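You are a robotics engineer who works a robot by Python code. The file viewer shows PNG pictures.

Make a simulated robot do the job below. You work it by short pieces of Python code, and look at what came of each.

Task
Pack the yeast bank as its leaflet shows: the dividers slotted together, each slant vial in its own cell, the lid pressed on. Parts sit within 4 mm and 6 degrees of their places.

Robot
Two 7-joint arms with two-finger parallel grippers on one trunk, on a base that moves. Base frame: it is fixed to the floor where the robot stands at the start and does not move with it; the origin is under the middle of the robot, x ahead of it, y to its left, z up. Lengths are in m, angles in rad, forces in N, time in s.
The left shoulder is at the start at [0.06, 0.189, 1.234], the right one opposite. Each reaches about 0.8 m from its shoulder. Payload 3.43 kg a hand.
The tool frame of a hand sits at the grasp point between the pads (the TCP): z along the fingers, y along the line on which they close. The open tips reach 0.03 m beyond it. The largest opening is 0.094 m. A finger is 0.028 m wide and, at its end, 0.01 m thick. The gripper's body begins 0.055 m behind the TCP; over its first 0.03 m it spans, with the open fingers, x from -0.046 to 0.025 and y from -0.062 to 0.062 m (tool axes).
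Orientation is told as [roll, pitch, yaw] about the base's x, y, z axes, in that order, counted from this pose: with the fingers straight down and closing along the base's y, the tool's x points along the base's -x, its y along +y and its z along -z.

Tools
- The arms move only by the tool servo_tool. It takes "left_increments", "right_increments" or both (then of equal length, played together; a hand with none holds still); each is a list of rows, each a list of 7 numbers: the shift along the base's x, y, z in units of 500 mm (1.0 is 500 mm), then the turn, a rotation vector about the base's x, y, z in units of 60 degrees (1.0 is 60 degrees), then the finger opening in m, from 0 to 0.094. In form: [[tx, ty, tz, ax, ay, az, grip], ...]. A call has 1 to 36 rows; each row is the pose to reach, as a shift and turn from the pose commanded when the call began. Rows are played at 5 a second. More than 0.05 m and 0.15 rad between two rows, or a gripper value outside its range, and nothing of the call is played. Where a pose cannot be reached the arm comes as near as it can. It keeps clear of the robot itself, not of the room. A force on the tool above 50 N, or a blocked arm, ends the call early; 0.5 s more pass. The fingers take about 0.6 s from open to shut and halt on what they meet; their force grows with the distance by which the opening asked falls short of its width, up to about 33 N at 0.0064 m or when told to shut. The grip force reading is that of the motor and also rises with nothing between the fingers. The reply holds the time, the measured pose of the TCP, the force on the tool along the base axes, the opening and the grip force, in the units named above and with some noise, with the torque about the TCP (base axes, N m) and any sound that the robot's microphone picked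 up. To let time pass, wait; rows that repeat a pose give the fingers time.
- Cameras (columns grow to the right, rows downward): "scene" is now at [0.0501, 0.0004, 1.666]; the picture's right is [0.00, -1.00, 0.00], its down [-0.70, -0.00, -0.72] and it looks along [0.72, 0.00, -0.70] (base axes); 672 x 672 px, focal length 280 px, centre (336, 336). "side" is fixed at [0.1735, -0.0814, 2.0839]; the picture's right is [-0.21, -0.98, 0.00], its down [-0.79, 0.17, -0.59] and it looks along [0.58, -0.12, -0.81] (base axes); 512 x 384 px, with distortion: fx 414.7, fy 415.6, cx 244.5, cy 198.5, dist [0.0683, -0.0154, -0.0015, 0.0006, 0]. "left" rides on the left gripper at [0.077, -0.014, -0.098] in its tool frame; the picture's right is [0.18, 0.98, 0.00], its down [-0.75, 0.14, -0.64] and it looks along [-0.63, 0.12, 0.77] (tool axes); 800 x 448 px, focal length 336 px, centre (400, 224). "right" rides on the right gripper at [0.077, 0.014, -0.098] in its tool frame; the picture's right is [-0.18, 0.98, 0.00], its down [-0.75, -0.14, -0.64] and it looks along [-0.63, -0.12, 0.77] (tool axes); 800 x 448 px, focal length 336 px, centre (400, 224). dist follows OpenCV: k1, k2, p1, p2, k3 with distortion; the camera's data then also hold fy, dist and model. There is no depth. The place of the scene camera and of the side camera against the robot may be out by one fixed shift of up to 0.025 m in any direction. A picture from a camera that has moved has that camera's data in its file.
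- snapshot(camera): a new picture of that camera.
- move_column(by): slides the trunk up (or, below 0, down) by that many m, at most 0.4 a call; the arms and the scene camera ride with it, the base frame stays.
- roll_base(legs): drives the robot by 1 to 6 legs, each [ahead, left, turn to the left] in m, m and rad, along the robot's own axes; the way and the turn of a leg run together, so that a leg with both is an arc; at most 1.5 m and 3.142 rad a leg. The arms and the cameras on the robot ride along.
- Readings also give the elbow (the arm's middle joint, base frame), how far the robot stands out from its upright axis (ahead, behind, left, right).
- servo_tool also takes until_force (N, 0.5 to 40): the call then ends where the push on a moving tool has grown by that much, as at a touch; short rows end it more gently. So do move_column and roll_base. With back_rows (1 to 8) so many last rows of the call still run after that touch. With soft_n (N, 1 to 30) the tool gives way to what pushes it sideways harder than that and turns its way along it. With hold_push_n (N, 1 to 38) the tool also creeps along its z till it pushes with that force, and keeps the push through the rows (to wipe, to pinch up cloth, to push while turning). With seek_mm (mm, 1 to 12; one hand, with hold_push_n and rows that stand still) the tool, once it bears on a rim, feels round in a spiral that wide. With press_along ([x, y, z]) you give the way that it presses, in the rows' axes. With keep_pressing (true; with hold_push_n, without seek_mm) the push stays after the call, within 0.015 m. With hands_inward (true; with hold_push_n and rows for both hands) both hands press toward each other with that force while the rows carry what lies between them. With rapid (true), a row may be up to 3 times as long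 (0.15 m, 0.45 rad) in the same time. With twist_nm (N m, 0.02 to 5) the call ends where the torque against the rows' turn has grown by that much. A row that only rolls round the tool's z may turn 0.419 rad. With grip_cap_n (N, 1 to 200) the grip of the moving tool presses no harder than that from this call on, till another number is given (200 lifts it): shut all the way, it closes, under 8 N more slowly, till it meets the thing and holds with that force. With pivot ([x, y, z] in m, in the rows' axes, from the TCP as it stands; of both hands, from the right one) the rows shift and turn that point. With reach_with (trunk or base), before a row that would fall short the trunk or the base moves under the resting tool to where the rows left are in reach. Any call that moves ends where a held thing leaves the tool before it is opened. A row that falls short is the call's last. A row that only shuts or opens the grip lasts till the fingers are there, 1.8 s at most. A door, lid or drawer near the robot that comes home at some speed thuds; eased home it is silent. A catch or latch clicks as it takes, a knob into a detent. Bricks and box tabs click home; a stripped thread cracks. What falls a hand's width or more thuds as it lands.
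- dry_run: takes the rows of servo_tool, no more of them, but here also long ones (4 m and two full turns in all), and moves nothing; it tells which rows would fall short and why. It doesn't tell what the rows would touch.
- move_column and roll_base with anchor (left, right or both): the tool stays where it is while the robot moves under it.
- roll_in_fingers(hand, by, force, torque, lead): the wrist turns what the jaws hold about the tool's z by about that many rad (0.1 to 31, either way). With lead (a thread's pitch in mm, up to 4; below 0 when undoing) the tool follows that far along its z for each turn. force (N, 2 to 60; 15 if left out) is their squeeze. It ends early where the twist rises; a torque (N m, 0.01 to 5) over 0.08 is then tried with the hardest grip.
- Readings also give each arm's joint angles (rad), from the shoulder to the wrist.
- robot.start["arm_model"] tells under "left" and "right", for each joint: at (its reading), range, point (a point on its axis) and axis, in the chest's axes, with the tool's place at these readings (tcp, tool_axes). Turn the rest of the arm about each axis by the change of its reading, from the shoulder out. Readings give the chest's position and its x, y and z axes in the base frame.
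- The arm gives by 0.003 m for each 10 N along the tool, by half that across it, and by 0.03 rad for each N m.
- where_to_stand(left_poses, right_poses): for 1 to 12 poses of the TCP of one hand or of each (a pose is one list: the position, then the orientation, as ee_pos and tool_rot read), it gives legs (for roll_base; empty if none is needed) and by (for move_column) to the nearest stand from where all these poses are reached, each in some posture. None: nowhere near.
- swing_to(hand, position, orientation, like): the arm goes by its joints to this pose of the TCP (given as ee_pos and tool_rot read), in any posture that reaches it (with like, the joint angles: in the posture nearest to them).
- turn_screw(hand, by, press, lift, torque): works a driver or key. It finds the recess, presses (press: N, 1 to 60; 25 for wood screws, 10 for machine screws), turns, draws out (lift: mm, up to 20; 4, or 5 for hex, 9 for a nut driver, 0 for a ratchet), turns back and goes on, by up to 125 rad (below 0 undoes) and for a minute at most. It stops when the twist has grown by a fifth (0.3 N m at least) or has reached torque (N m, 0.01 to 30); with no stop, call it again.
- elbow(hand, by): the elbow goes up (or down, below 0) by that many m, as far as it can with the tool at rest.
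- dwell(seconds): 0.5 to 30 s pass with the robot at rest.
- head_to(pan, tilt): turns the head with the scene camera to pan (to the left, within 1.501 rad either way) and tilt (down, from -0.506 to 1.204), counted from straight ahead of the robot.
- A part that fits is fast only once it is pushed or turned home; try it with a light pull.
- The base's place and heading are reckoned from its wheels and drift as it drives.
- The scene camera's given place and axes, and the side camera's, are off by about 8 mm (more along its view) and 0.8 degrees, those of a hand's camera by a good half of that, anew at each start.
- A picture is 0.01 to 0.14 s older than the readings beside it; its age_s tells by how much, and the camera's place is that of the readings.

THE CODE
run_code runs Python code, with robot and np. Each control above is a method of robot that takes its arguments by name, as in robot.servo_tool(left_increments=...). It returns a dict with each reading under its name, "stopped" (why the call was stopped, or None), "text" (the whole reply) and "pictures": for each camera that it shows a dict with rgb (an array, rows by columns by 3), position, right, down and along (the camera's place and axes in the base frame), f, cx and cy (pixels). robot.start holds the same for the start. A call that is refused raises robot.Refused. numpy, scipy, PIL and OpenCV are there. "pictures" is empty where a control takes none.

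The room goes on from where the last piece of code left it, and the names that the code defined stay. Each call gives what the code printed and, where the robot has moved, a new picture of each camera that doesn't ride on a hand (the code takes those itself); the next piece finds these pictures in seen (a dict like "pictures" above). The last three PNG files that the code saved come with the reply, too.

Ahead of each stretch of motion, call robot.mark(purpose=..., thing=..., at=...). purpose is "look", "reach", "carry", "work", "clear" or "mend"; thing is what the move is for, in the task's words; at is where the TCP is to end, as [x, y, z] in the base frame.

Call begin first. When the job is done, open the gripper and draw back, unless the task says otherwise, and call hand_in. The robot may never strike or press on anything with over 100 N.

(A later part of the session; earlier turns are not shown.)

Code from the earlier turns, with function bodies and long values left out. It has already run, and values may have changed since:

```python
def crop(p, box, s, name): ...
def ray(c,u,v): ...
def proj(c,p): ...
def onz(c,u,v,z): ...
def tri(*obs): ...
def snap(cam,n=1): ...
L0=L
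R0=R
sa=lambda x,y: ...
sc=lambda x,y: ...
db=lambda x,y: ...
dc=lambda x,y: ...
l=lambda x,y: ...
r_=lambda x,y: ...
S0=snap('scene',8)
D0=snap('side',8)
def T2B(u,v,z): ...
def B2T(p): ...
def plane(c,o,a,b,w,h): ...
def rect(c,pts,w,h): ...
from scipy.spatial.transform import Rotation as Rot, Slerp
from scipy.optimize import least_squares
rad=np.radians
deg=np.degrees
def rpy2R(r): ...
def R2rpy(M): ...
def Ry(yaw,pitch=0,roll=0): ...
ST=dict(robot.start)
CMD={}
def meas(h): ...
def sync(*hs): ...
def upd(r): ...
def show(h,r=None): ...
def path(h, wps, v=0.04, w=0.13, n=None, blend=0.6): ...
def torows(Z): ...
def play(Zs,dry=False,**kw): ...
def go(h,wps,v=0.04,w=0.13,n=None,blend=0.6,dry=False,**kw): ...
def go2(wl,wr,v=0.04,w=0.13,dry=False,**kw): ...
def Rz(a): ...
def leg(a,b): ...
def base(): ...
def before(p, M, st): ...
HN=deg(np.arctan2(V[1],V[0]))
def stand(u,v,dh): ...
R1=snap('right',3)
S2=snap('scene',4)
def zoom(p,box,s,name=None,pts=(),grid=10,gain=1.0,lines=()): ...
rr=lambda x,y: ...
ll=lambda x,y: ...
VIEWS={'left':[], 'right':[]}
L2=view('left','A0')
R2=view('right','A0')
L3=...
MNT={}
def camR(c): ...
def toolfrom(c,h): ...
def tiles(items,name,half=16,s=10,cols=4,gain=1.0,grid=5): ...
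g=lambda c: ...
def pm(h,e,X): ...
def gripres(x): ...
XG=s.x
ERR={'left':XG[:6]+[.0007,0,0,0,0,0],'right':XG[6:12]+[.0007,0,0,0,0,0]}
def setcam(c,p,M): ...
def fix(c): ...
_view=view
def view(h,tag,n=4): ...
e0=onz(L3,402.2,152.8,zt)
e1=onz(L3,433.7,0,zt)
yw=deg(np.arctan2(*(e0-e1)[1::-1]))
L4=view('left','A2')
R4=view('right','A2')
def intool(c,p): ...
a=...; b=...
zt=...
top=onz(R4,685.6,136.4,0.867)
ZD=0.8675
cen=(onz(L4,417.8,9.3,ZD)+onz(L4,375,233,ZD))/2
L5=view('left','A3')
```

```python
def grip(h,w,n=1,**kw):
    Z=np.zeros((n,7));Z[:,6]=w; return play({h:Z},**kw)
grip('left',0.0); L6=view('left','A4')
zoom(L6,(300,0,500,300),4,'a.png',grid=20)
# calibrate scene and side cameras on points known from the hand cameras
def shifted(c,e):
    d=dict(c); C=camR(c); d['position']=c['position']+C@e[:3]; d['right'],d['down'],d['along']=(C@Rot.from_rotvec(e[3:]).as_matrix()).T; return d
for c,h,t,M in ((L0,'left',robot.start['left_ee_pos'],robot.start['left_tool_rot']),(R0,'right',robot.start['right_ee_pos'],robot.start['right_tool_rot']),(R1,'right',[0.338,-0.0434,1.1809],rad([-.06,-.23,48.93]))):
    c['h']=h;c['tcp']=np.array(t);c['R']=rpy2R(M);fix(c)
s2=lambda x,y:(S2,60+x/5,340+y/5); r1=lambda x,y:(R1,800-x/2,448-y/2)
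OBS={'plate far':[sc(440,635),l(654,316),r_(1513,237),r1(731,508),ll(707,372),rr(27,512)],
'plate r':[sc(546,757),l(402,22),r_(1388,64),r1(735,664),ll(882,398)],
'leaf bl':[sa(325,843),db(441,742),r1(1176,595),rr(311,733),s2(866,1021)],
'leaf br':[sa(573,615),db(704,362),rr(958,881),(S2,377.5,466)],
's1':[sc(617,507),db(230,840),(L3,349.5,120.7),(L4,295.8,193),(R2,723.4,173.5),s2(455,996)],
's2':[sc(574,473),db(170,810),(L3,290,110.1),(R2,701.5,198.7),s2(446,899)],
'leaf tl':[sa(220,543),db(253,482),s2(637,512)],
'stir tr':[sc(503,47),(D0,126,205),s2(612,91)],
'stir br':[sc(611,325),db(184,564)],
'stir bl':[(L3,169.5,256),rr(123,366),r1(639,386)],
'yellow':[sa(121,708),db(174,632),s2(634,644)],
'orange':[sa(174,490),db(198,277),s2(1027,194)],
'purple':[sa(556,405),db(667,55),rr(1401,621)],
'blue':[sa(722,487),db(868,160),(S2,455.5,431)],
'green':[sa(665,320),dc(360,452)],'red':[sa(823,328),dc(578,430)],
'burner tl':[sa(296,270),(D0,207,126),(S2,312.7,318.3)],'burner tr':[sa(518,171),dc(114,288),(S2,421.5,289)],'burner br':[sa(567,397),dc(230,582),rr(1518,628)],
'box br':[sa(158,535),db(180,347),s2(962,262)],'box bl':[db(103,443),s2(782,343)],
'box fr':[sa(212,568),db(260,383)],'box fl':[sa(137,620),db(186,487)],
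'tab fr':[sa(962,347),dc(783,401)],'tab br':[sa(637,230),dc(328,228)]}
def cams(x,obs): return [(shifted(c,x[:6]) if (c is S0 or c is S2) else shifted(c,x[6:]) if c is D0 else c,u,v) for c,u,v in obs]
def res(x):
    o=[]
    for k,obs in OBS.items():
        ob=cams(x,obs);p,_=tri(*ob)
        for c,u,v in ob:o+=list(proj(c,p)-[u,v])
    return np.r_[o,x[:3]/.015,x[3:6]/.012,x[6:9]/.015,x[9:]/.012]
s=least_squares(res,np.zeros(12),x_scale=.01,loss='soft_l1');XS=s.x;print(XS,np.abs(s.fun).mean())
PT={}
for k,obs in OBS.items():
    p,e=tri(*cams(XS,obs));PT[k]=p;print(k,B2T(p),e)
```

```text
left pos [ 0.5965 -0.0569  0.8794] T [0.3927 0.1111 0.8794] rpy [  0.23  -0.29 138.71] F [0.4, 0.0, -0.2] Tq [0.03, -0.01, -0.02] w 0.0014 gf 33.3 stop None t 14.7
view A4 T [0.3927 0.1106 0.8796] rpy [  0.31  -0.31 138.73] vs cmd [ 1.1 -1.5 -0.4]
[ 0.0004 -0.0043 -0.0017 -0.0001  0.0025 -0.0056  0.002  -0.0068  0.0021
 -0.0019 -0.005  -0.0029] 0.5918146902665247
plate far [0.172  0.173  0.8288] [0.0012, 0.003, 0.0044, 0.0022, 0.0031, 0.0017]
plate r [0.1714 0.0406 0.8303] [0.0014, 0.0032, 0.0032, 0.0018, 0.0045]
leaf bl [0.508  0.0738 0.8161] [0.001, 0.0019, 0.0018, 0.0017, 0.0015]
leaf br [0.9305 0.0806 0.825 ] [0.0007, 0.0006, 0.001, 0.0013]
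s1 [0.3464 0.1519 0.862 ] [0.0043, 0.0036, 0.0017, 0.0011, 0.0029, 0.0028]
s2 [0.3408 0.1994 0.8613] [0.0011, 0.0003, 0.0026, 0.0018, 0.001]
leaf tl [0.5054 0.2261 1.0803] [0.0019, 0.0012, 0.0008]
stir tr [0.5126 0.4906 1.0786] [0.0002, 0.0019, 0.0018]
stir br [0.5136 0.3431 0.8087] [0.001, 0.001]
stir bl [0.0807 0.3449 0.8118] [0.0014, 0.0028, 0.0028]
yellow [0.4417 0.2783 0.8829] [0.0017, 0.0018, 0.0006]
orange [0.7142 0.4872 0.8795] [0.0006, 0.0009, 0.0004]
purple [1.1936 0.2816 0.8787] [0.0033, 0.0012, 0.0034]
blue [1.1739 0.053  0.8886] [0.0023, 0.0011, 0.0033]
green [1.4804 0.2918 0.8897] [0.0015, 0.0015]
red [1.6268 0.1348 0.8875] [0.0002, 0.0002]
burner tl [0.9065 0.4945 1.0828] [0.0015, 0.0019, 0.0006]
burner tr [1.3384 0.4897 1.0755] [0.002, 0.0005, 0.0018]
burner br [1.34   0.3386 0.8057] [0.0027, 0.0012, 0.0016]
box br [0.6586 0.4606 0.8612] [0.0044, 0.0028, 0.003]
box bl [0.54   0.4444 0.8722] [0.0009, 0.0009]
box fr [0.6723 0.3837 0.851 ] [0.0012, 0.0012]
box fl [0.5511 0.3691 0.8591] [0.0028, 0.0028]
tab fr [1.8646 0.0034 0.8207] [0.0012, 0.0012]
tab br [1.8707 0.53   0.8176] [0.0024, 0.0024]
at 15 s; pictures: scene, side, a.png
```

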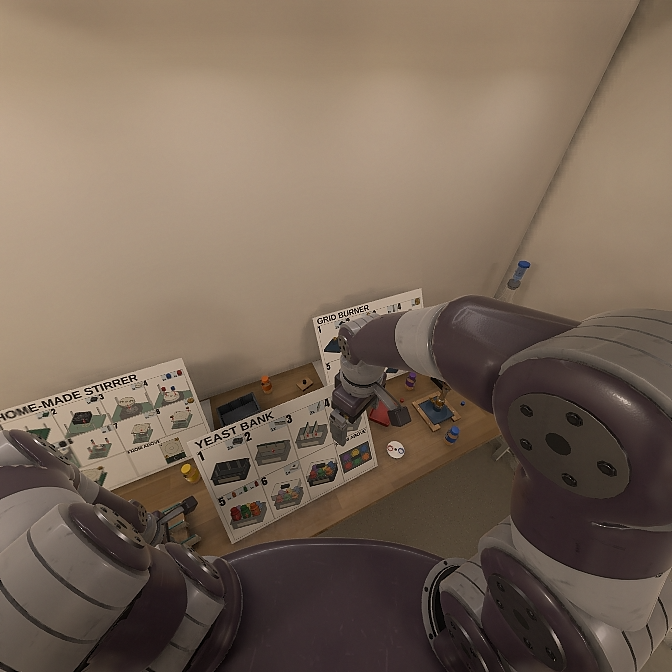

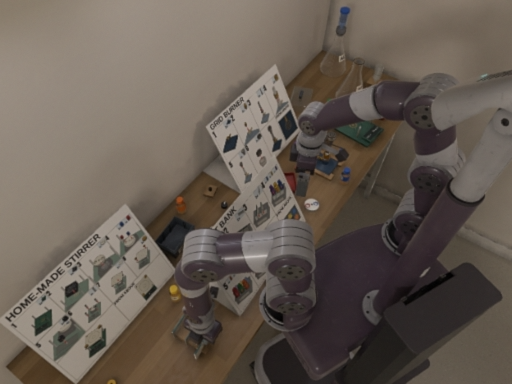

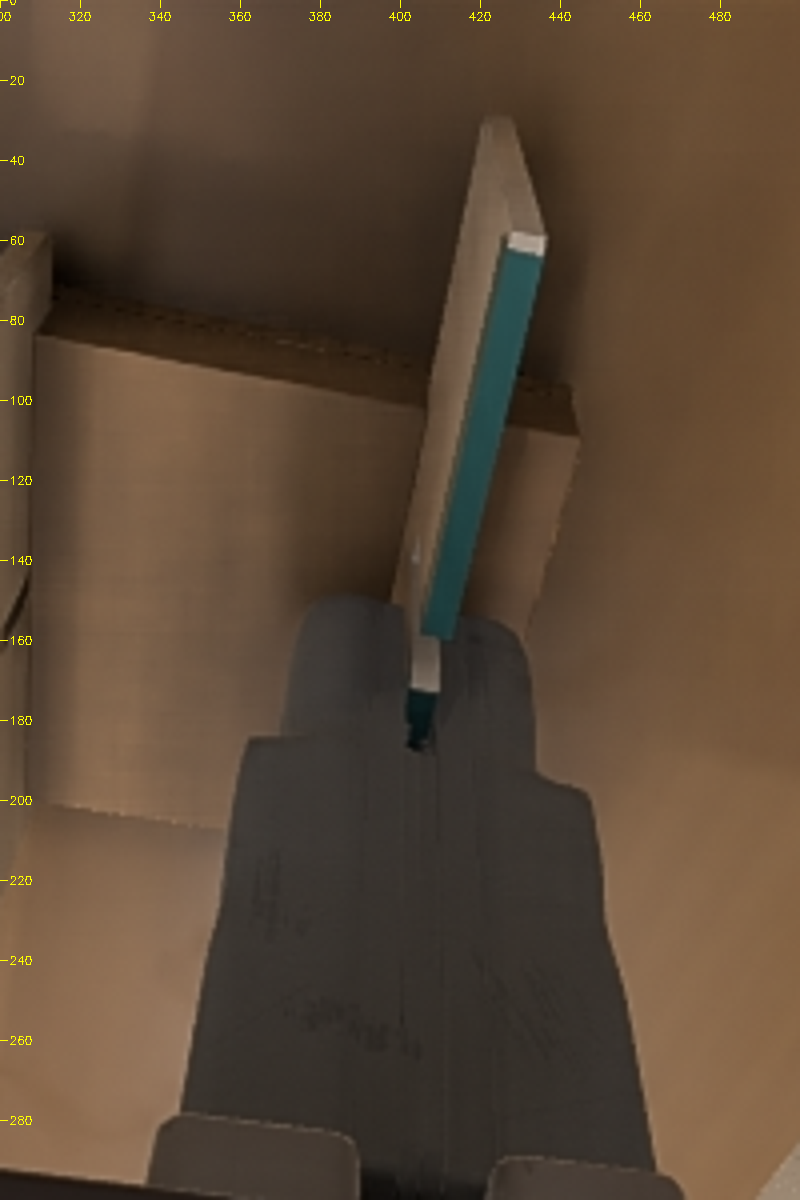

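```python
robot.mark(purpose='carry',thing='long divider',at=list(map(float,T2B(0.605,0.414,0.88))))
p=CMD['left'][0]
wps=[(p+[0,0,0.075],None,None),(T2B(0.40,0.29,1.04),None,None),(T2B(0.53,0.355,1.04),None,None),(T2B(0.622,0.41,1.0),Ry(HN+97),None)]
r=go('left',wps+[(T2B(0.605,0.414,0.88),None,None)],dry=True)
Z=path('left',wps,v=.035,blend=.5);print(np.array([B2T(p+z[:3]) for z in Z]))
if 'every row' in r['text']:
    go('left',wps,v=.035,blend=.5); L7=view('left','A5',6); zoom(L7,(0,0,800,448),2,'a.png',grid=50); zoom(L7,(280,0,520,200),6,'b.png',gain=1.6)
print(ST['left_joint angles'])
```

```text
dry {'left': 19} every row is in reach
[[0.3909 0.1108 0.891 ]
 [0.3909 0.1109 0.9142]
 [0.3911 0.1143 0.9452]
 [0.3921 0.1344 0.9656]
 [0.3936 0.1639 0.9802]
 [0.3951 0.1939 0.9944]
 [0.3966 0.2238 1.0086]
 [0.3982 0.2538 1.0228]
 [0.4031 0.2819 1.0353]
 [0.424  0.3015 1.0398]
 [0.4532 0.3166 1.04  ]
 [0.4829 0.3315 1.04  ]
 [0.5125 0.3464 1.0396]
 [0.5409 0.3617 1.0344]
 [0.5678 0.3776 1.0236]
 [0.5945 0.3936 1.012 ]
 [0.6132 0.4047 1.0038]
 [0.622  0.41   1.    ]]
left pos [ 0.9713 -0.0198  1.0007] T [0.6225 0.4095 1.0007] rpy [  0.06  -0.46 140.15] F [0.2, -0.5, -0.5] Tq [-0.02, 0.01, 0.01] w 0.0014 gf 32.7 stop None t 19.6
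view A5 T [0.6228 0.4094 0.9999] rpy [  0.07  -0.5  140.22] vs cmd [ 0.1 -1.  -0.1]
[0.216, 1.007, -0.08, 1.48, -0.01, 0.737, 1.934]
at 20 s; pictures: scene, side, a.png, b.png
```

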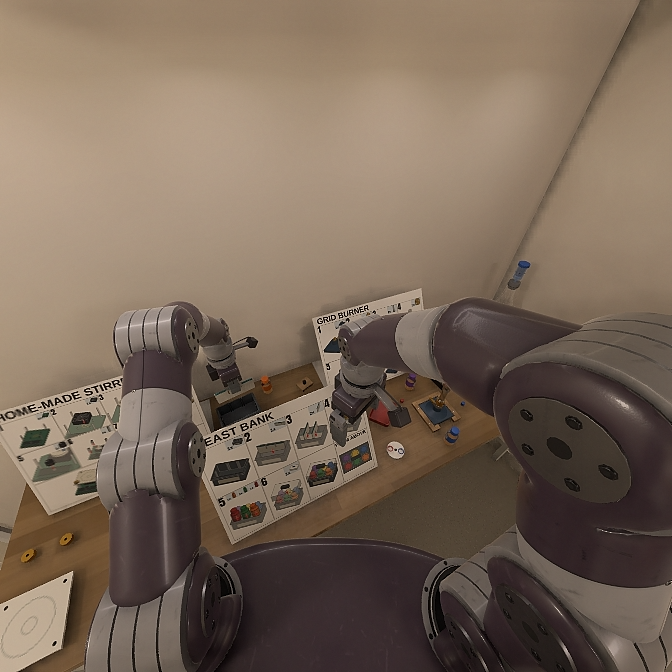

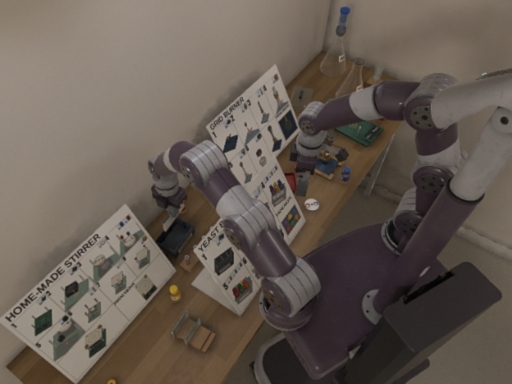

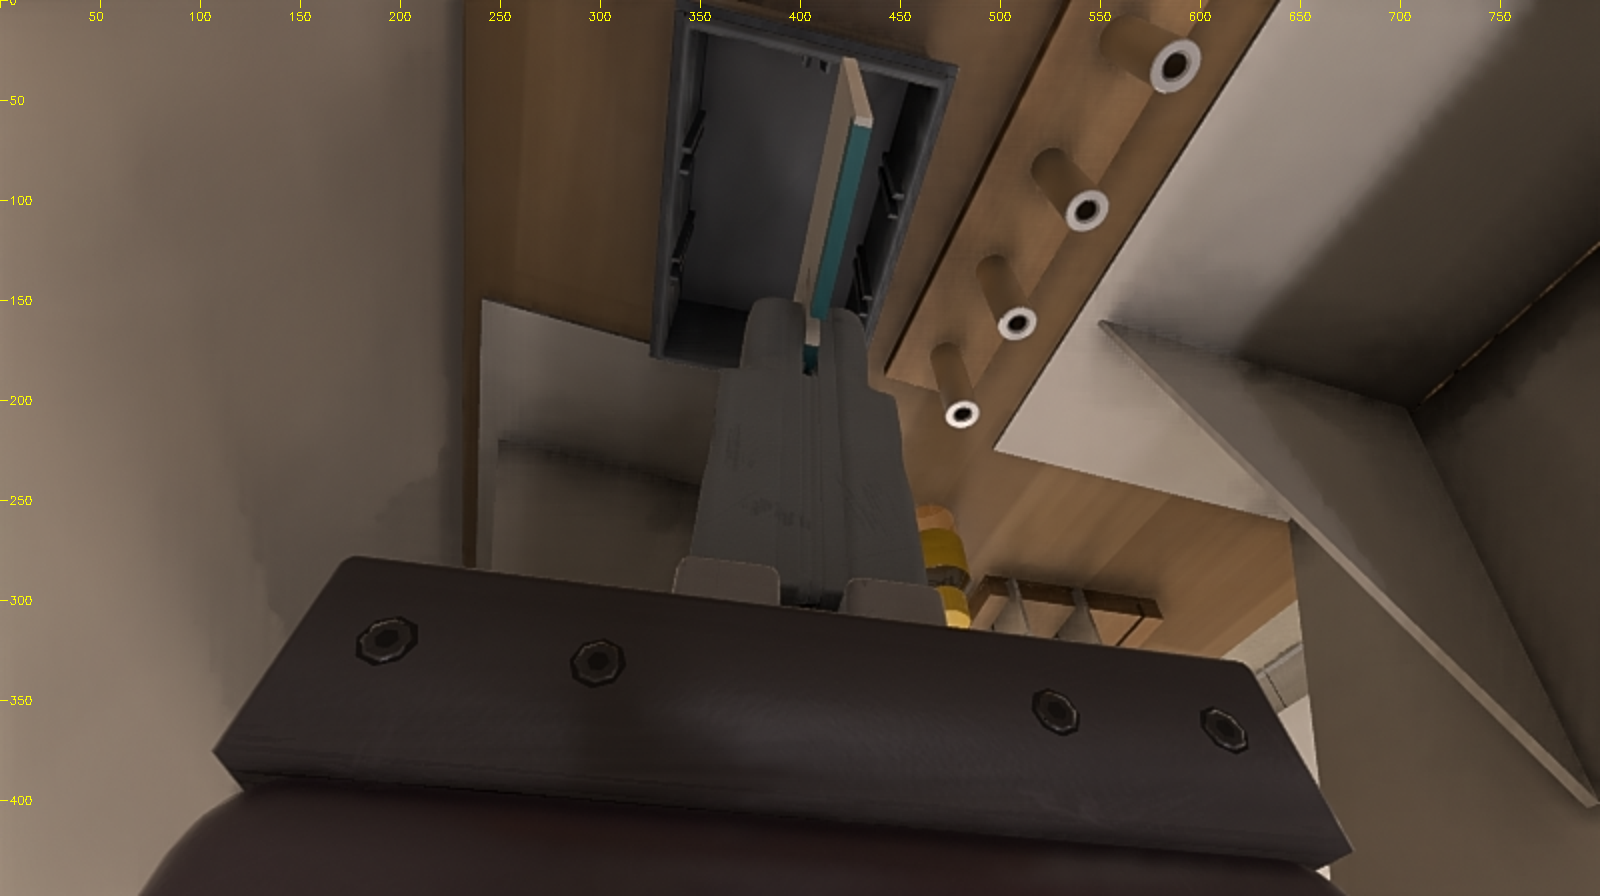

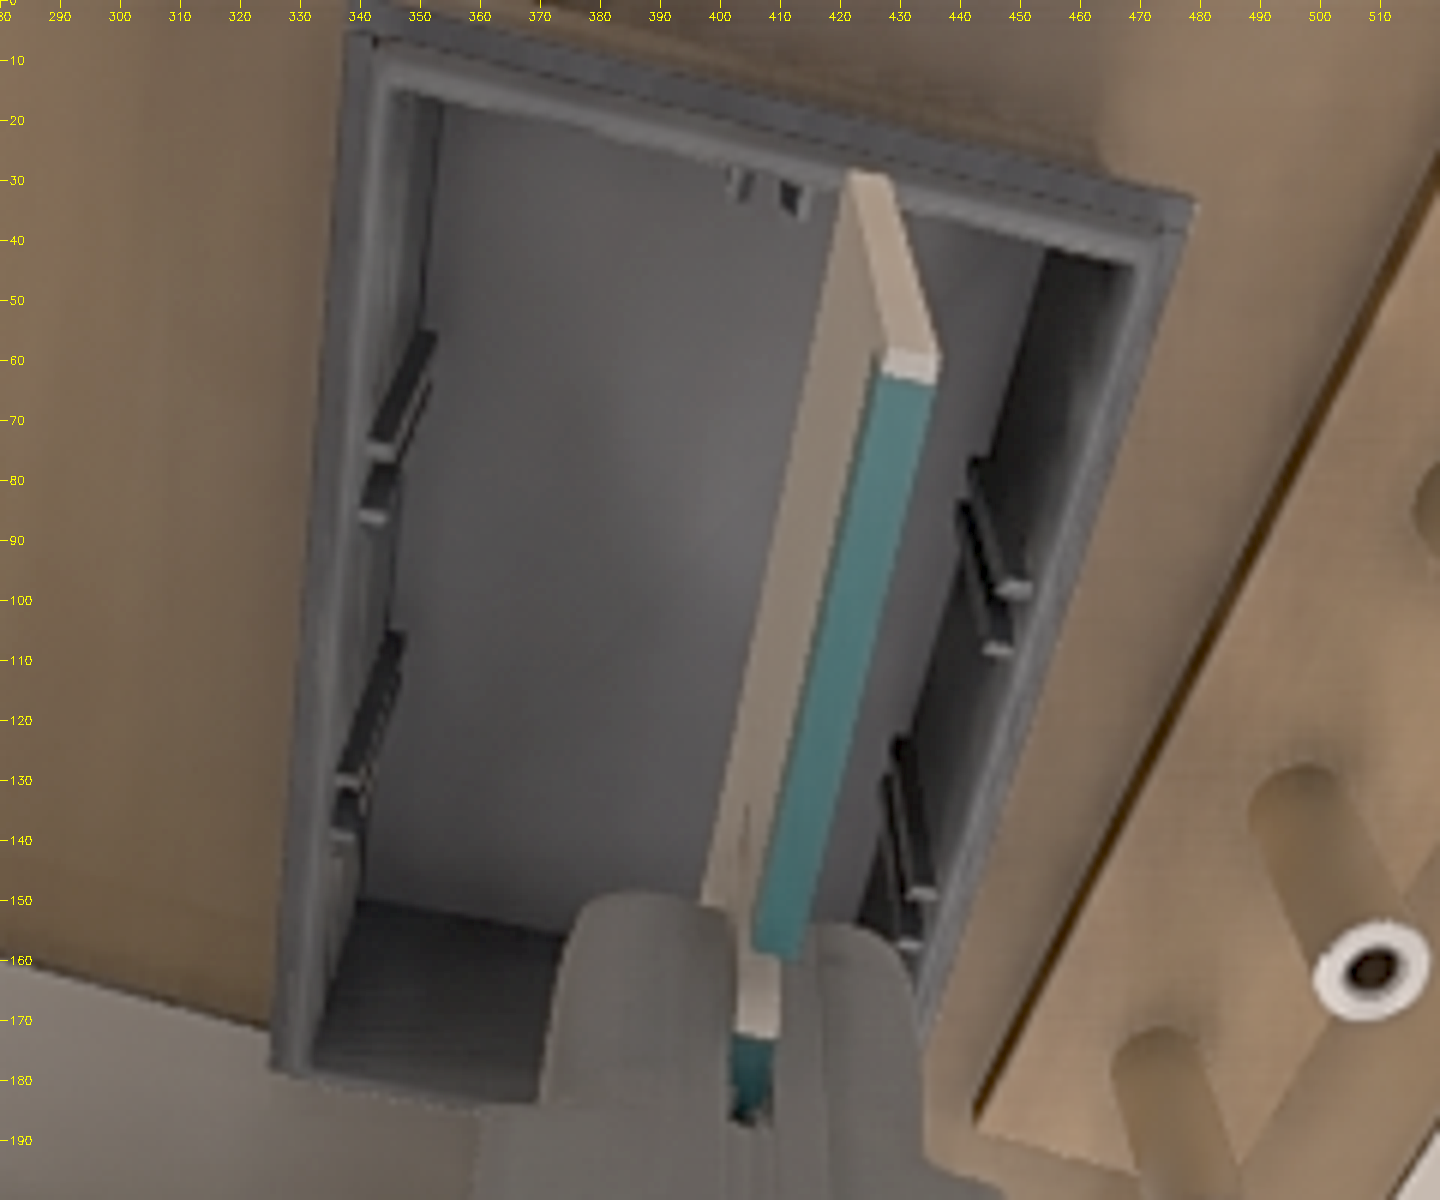

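```python
# box frame: X to the right (about +U), Y to the back; ribs keyed (wall sign, groove sign, rib sign)
rib7={(1,1,1):(343.5,75.4),(1,1,-1):(342.1,86.3),(1,-1,1):(337.9,129.9),(1,-1,-1):(337.1,139.3),(-1,1,1):(449,97.9),(-1,1,-1):(446.4,108.2),(-1,-1,1):(433.8,148.6),(-1,-1,-1):(431.5,157.3)}
def BX(b,x,y,z=0): return np.array(b[:3])+Rz(b[3])@np.array([x,y,z])
def toBX(b,p): return Rz(-b[3])@(np.array(p)-b[:3])
PITCH=0.0383
def ribp(b,k,yy,dx): return BX(b,k[1]*PITCH/2+k[2]*dx,k[0]*yy)
s=least_squares(lambda x:np.concatenate([proj(L7,ribp(x[:4],k,x[4],x[5]))-uv for k,uv in rib7.items()]),[*T2B(.605,.414,.86),rad(HN-83),.036,.004],x_scale=.001)
B=s.x[:4];print(B2T(B[:3]),deg(B[3]),s.x[4:],s.fun.round(1))
for uv in [(402,30),(414,33.5),(344.7,14.7),(468.8,44.5),(332,177),(337.6,4.5),(479.5,33.3),(325,178.2)]: print(uv,(toBX(B,onz(L7,*uv,B[2]))*1e3).round(1),(toBX(B,onz(L7,*uv,B[2]+.004))*1e3).round(1))
go('left',[([B[0],B[1],0.945],Ry(deg(B[3])+180),None)],v=.025); L8=view('left','A6',6); zoom(L8,(260,0,540,260),5.5,'a.png',gain=1.6)
```

```text
[0.6057 0.4106 0.8686] -40.82915360936201 [0.0355 0.0036] [-0.3 -0.2  0.1  0.1  0.2  0.2  0.1 -0.1  0.2  0.1 -0.3  0.1  0.1  0.1
 -0.1 -0.2]
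(402, 30) [55.5  3.8  0. ] [56.2  4.   4. ]
(414, 33.5) [55.1 -3.6  0. ] [55.9 -3.3  4. ]
(344.7, 14.7) [56.3 37.9  0. ] [57.  37.4  4. ]
(468.8, 44.5) [ 56.2 -37.5   0. ] [ 56.9 -36.6   4. ]
(332, 177) [-56.1  36.8   0. ] [-53.4  36.4   4. ]
(337.6, 4.5) [60.5 42.3  0. ] [61.1 41.8  4. ]
(479.5, 33.3) [ 63.2 -41.7   0. ] [ 63.8 -40.8   4. ]
(325, 178.2) [-58.4  42.1   0. ] [-55.6  41.6   4. ]
left pos [ 0.9606 -0.0068  0.9449] T [0.6057 0.4106 0.9449] rpy [  0.11  -0.17 139.23] F [0.4, -0.7, 1.1] Tq [0.0, 0.02, -0.02] w 0.0014 gf 32.9 stop None t 21.0
view A6 T [0.606  0.4109 0.9446] rpy [  0.11  -0.19 139.19] vs cmd [ 0.5  0.  -0.4]
at 21 s; pictures: scene, side, a.png
```

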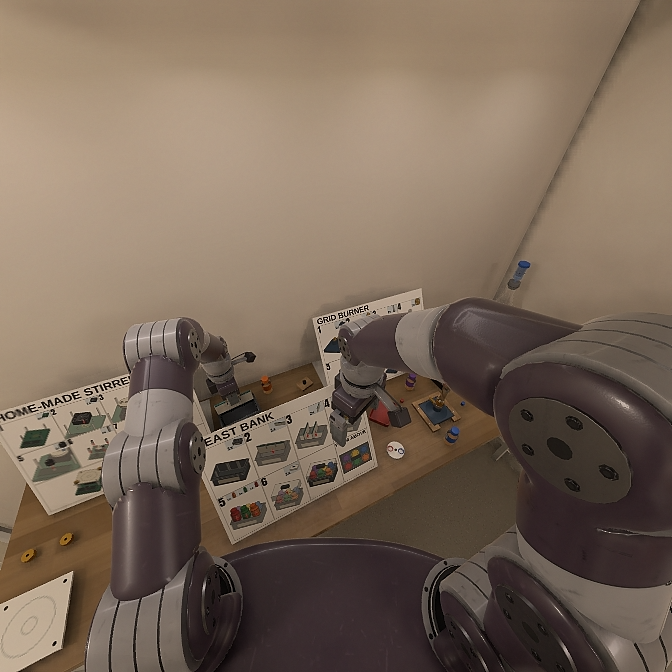

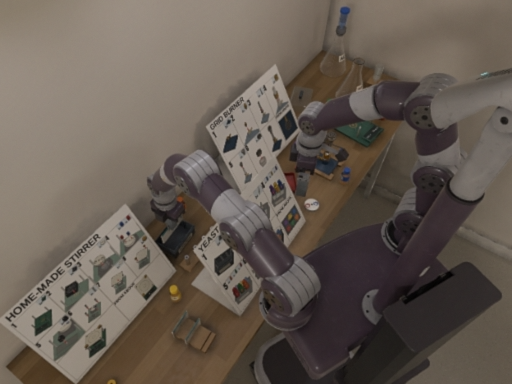

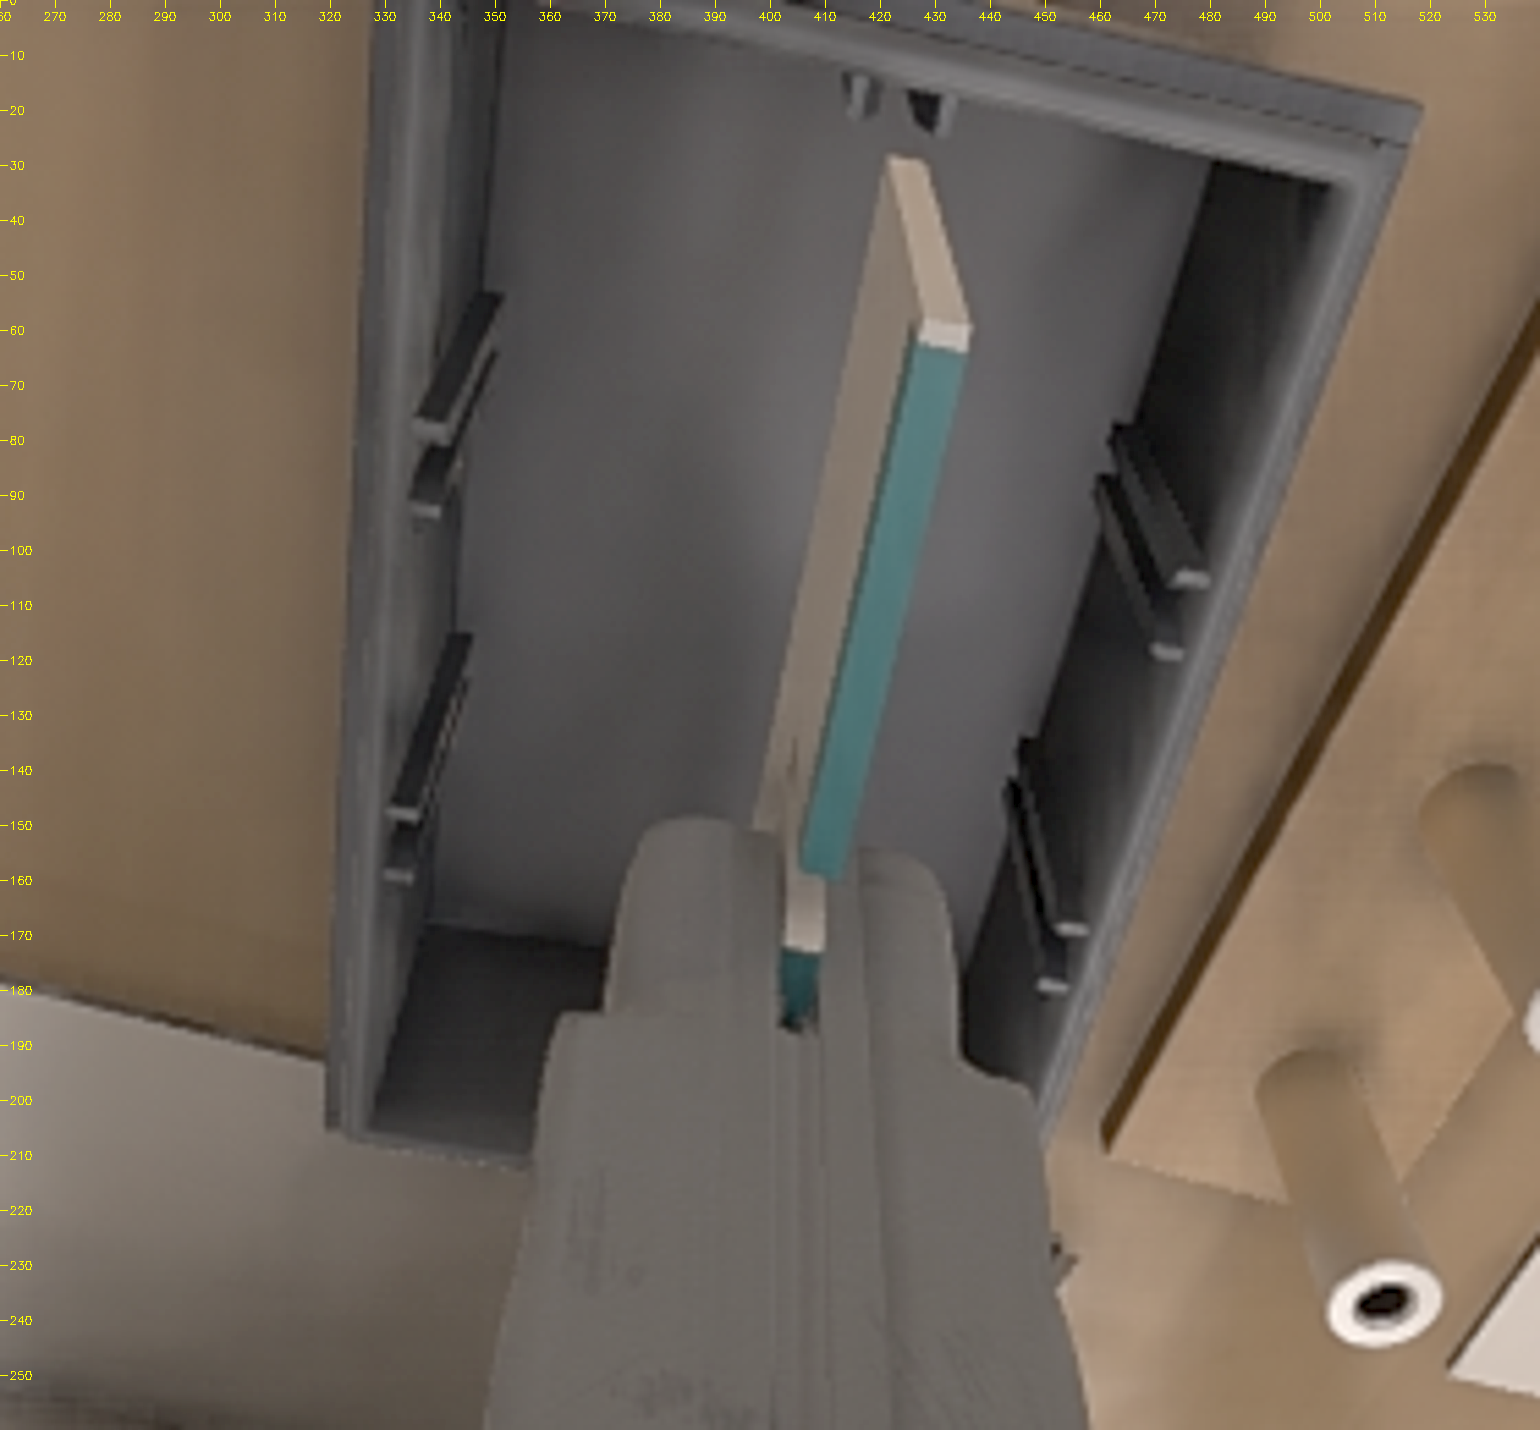

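```python
rib8={(1,1,1):(338.3,78.0),(1,1,-1):(337.3,92.9),(1,-1,1):(333.4,147.8),(1,-1,-1):(332.6,159.2),(-1,1,1):(476.5,105.0),(-1,1,-1):(472.3,118.6),(-1,-1,1):(454.7,168.9),(-1,-1,-1):(451.5,179.2)}
def fitbox(c,ribs,z=None):
    def f(x):
        o=np.concatenate([proj(c,ribp(x[:4],k,x[4],x[5]))-uv for k,uv in ribs.items()]); return o
    s=least_squares(f,[*B,.0355,.0036],x_scale=.001); print('box',B2T(s.x[:3]),deg(s.x[3]),s.x[4:],np.abs(s.fun).max().round(2)); return s.x[:4]
B8=fitbox(L8,rib8);print(intool(L8,B8[:3])*1e3)
for k in rib8:
    p,e=tri((L7,*rib7[k]),(L8,*rib8[k]));print(k,(toBX(B8,p)*1e3).round(1),e)
for a,b in [((468.8,44.5),(501.5,34.3)),((332,177),(327.3,205.3)),((479.5,33.3),(518.7,18.8)),((325,178.2),(319,205.5)),((339.7,149.6),(337.7,168)),((352.8,55.3),(351.2,53.5))]:
    p,e=tri((L7,*a),(L8,*b));print(b,(toBX(B8,p)*1e3).round(1),e)
def tray(h,uv):
    e=ERR[h];M=Rot.from_rotvec(e[3:]).as_matrix()@MNT[h][1]; return MNT[h][0]+e[:3],M@[(uv[0]-400)/335.6,(uv[1]-224)/335.6,1]
def tz(h,uv,z): o,d=tray(h,uv); return o+d*(z-o[2])/d[2]
for z in (0.0115,0.0125,0.0135):
    print(z,[(tz('left',uv,z)*1e3).round(1)[:2] for uv in [(432,57.5),(409,159),(406.3,171.7),(389.8,236.8),(388.2,245.6),(377.6,293.5)]])
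for z in (.052,.055,.058): print(tz('left',(424.6,28.6),z)*1e3)
for uv in [(414.2,15),(432.5,19),(423,14.6),(327.3,205.3)]: print(uv,(intool(L8,onz(L8,*uv,B8[2]))*1e3).round(1),(toBX(B8,onz(L8,*uv,B8[2]))*1e3).round(1))
```

```text
box [0.6061 0.4101 0.8684] -40.92217400302368 [0.0354 0.0036] 0.25
[ 0.2494  0.6818 76.2387]
(1, 1, 1) [ 14.1  38.5 -25.5] [0.0003, 0.0003]
(1, 1, -1) [  2.5  39.7 -35.1] [0.0001, 0.0001]
(1, -1, 1) [-22.3  37.2 -12.6] [0.0002, 0.0002]
(1, -1, -1) [-29.5  37.  -11.5] [0.0002, 0.0002]
(-1, 1, 1) [ 24.8 -33.4   6.6] [0.0002, 0.0002]
(-1, 1, -1) [ 17.  -34.2   4.5] [0.0002, 0.0002]
(-1, -1, 1) [-14.9 -34.7   1.7] [0.0002, 0.0002]
(-1, -1, -1) [-23.2 -35.4  -0.2] [0.0003, 0.0003]
(501.5, 34.3) [ 53.8 -39.7 -13.1] [0.0002, 0.0002]
(327.3, 205.3) [-56.7  37.    0. ] [0.0002, 0.0002]
(518.7, 18.8) [ 62.6 -41.8  -2.6] [0.0001, 0.0001]
(319, 205.5) [-65.7  43.7  -9.8] [0.0002, 0.0002]
(337.7, 168) [-62.4  38.1 -55.2] [0.0004, 0.0004]
(351.2, 53.5) [ 17.5  36.7 -67.4] [0.0003, 0.0003]
0.0115 [array([54.9, -0.1]), array([20.8,  0.1]), array([15.5,  0.1]), array([-17.5,  -0.4]), array([-22.7,  -0.3]), array([-56.5,  -0.1])]
0.0125 [array([54.7,  0. ]), array([20.3,  0.2]), array([14.9,  0.3]), array([-18.4,  -0.3]), array([-23.7,  -0.1]), array([-57.8,   0.1])]
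0.0135 [array([54.5,  0.2]), array([19.8,  0.3]), array([14.3,  0.4]), array([-19.3,  -0.2]), array([-24.6,  -0. ]), array([-59.1,   0.2])]
[55.3901 -0.3102 52.    ]
[54.9198 -0.0403 55.    ]
[54.4496  0.2296 58.    ]
(414.2, 15) [55.9 -3.8 76. ] [55.6  4.6  0. ]
(432.5, 19) [55.9  4.4 76.1] [55.6 -3.6  0. ]
(423, 14.6) [56.7 -0.1 76.1] [56.5  0.9  0. ]
(327.3, 205.3) [-56.5 -36.2  76.4] [-56.8  36.8   0. ]
at 21 s; pictures: none, as the robot has not moved
```

```python
B=B8.copy()
d=L8['M']@np.array([0.0011,0.0005,0]);d[2]=0
lean=L8['M'][:,2]*(0.076-0.055);lean[2]=0
go('left',[(CMD['left'][0]+d+lean+[0,0,-0.018],Ry(deg(B[3])+180),None)],n=3); L9=view('left','A7',6); zoom(L9,(290,0,540,240),6,'a.png',gain=1.6)
```

```text
left pos [ 0.9634 -0.0076  0.9285] T [0.6082 0.4121 0.9285] rpy [  0.11  -0.17 139.23] F [-0.1, -0.2, -0.4] Tq [0.0, 0.01, 0.02] w 0.0014 gf 33.4 stop None t 21.8
view A7 T [0.6079 0.4117 0.9276] rpy [  0.14  -0.23 139.21] vs cmd [1.9 0.2 0.6]
at 22 s; pictures: scene, side, a.png
```

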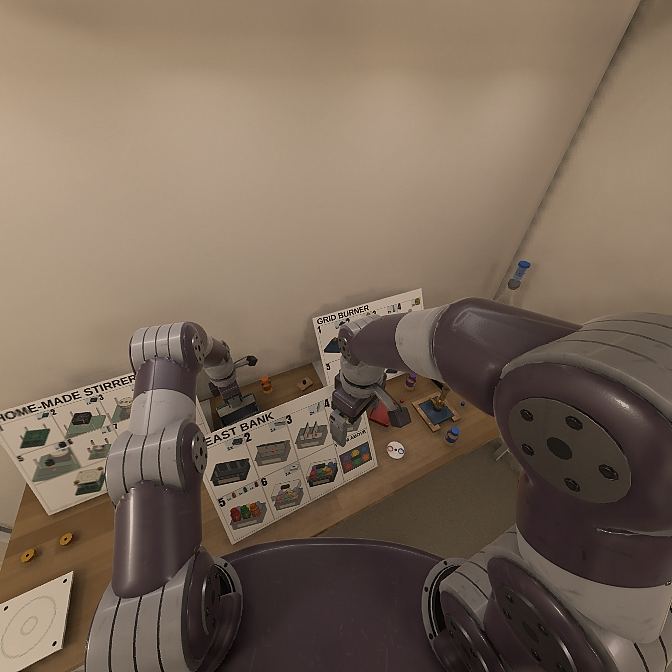

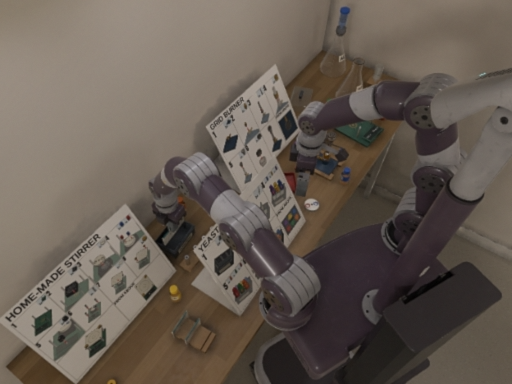

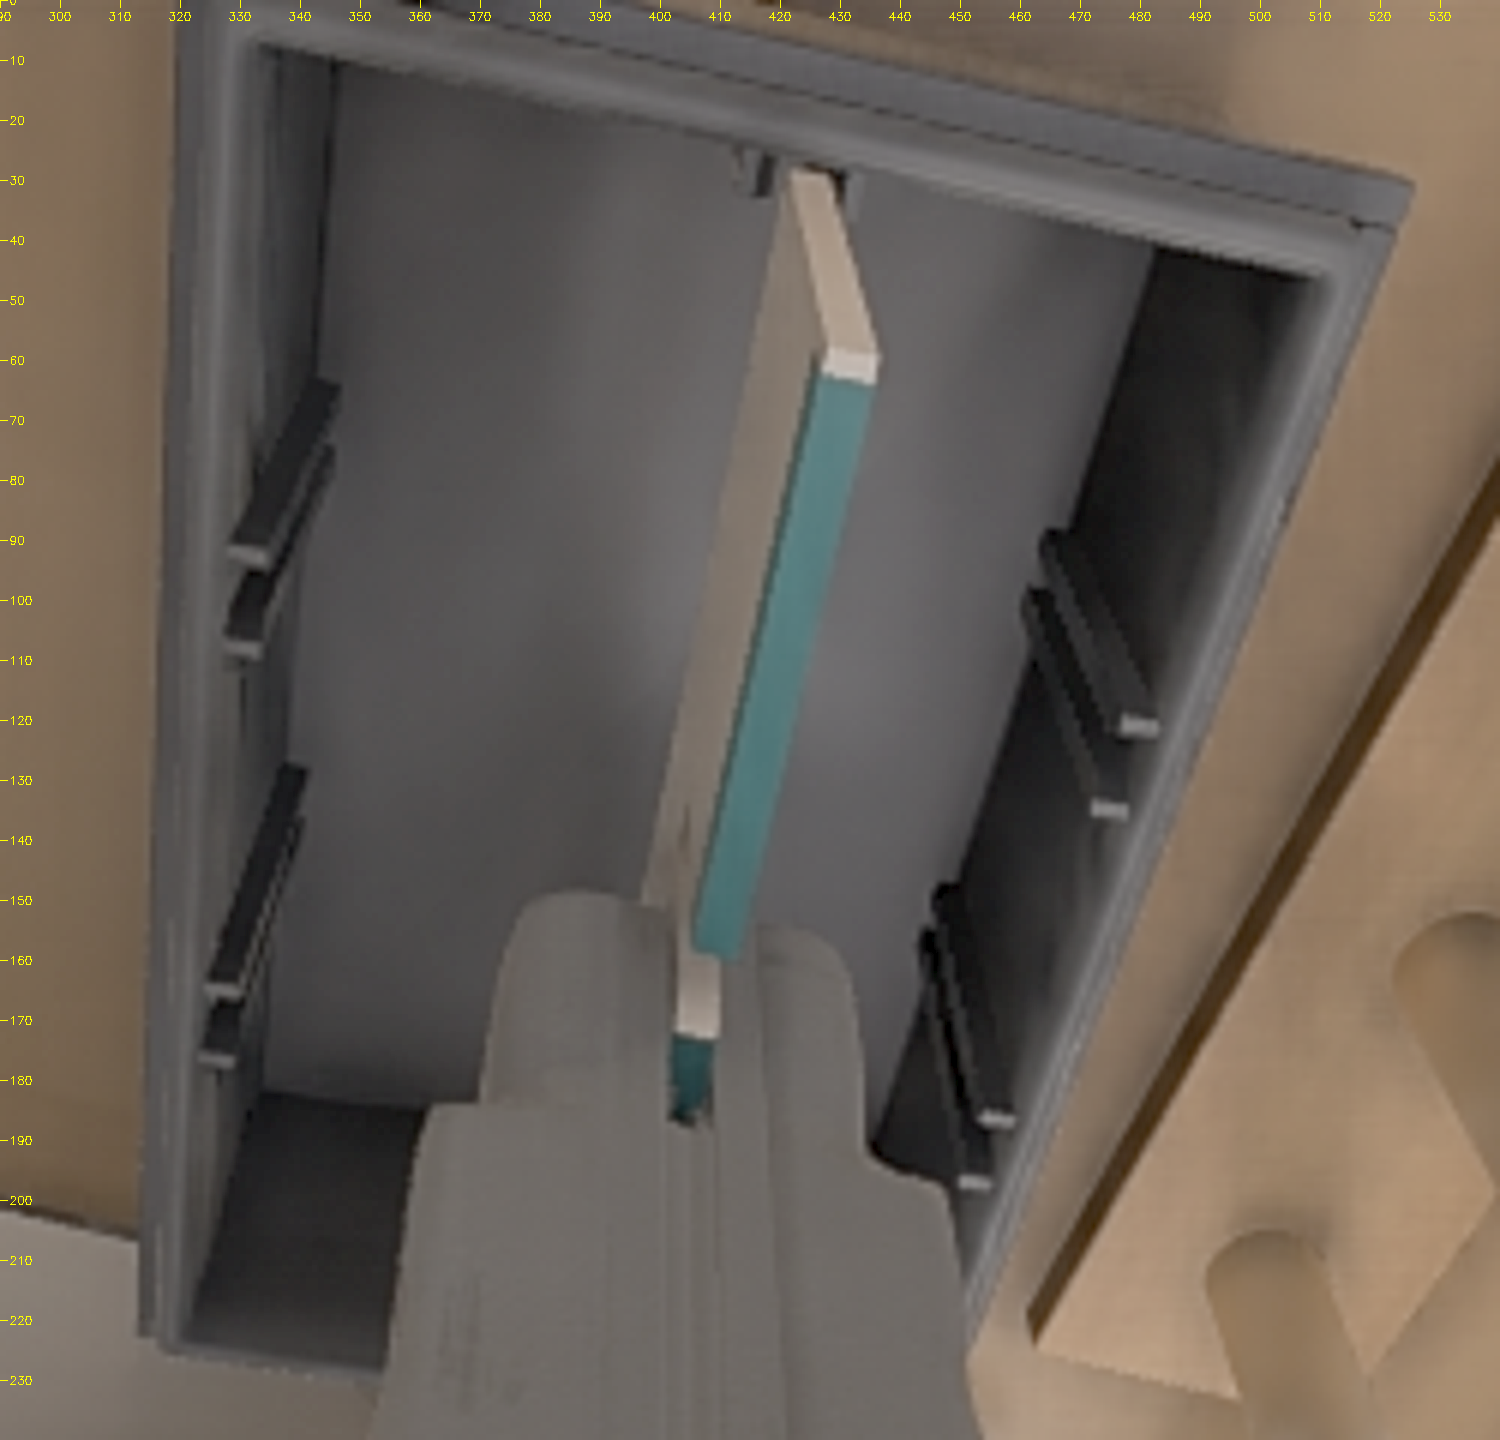

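```python
PITCH=0.0384
rib9={(1,1,1):(331.3,92.2),(1,1,-1):(330.3,108.1),(1,-1,1):(327,165),(1,-1,-1):(326.2,176.8),(-1,1,1):(479.8,120.8),(-1,1,-1):(475,135),(-1,-1,1):(456,186.3),(-1,-1,-1):(452.4,197)}
B9=fitbox(L9,rib9);t=intool(L9,B9[:3]);print(t*1e3)
d=L9['M']@np.array([t[0]+0.0012,t[1],0]);d[2]=0;print(d)
p=CMD['left'][0]+d
r=go('left',[(p+[0,0,-0.002],None,None),(p+[0,0,-0.054],None,None)],v=.005,blend=.2,until_force=6)
L10=view('left','A8',4); zoom(L10,(270,0,570,300),5,'a.png',gain=1.6)
```

```text
box [0.6062 0.4114 0.8675] -40.960464565870424 [0.0355 0.0037] 0.26
[-1.5333 -0.0411 60.084 ]
[-0.0002  0.0002  0.    ]
left pos [ 0.963  -0.0079  0.8801] T [0.6081 0.4116 0.8801] rpy [  0.11  -0.34 139.34] F [1.3, -1.5, 0.9] Tq [0.01, 0.03, 0.03] w 0.0014 gf 32.8 stop stopped in row 13 (left hand): the force on the tool changed by as much as was asked; the commanded pose now lies on the row's line, as far along as the tool got t 24.9
view A8 T [0.6083 0.4113 0.8803] rpy [  0.15  -0.33 139.32] vs cmd [-0.2 -0.4  0.2]
at 25 s; pictures: scene, side, a.png
```

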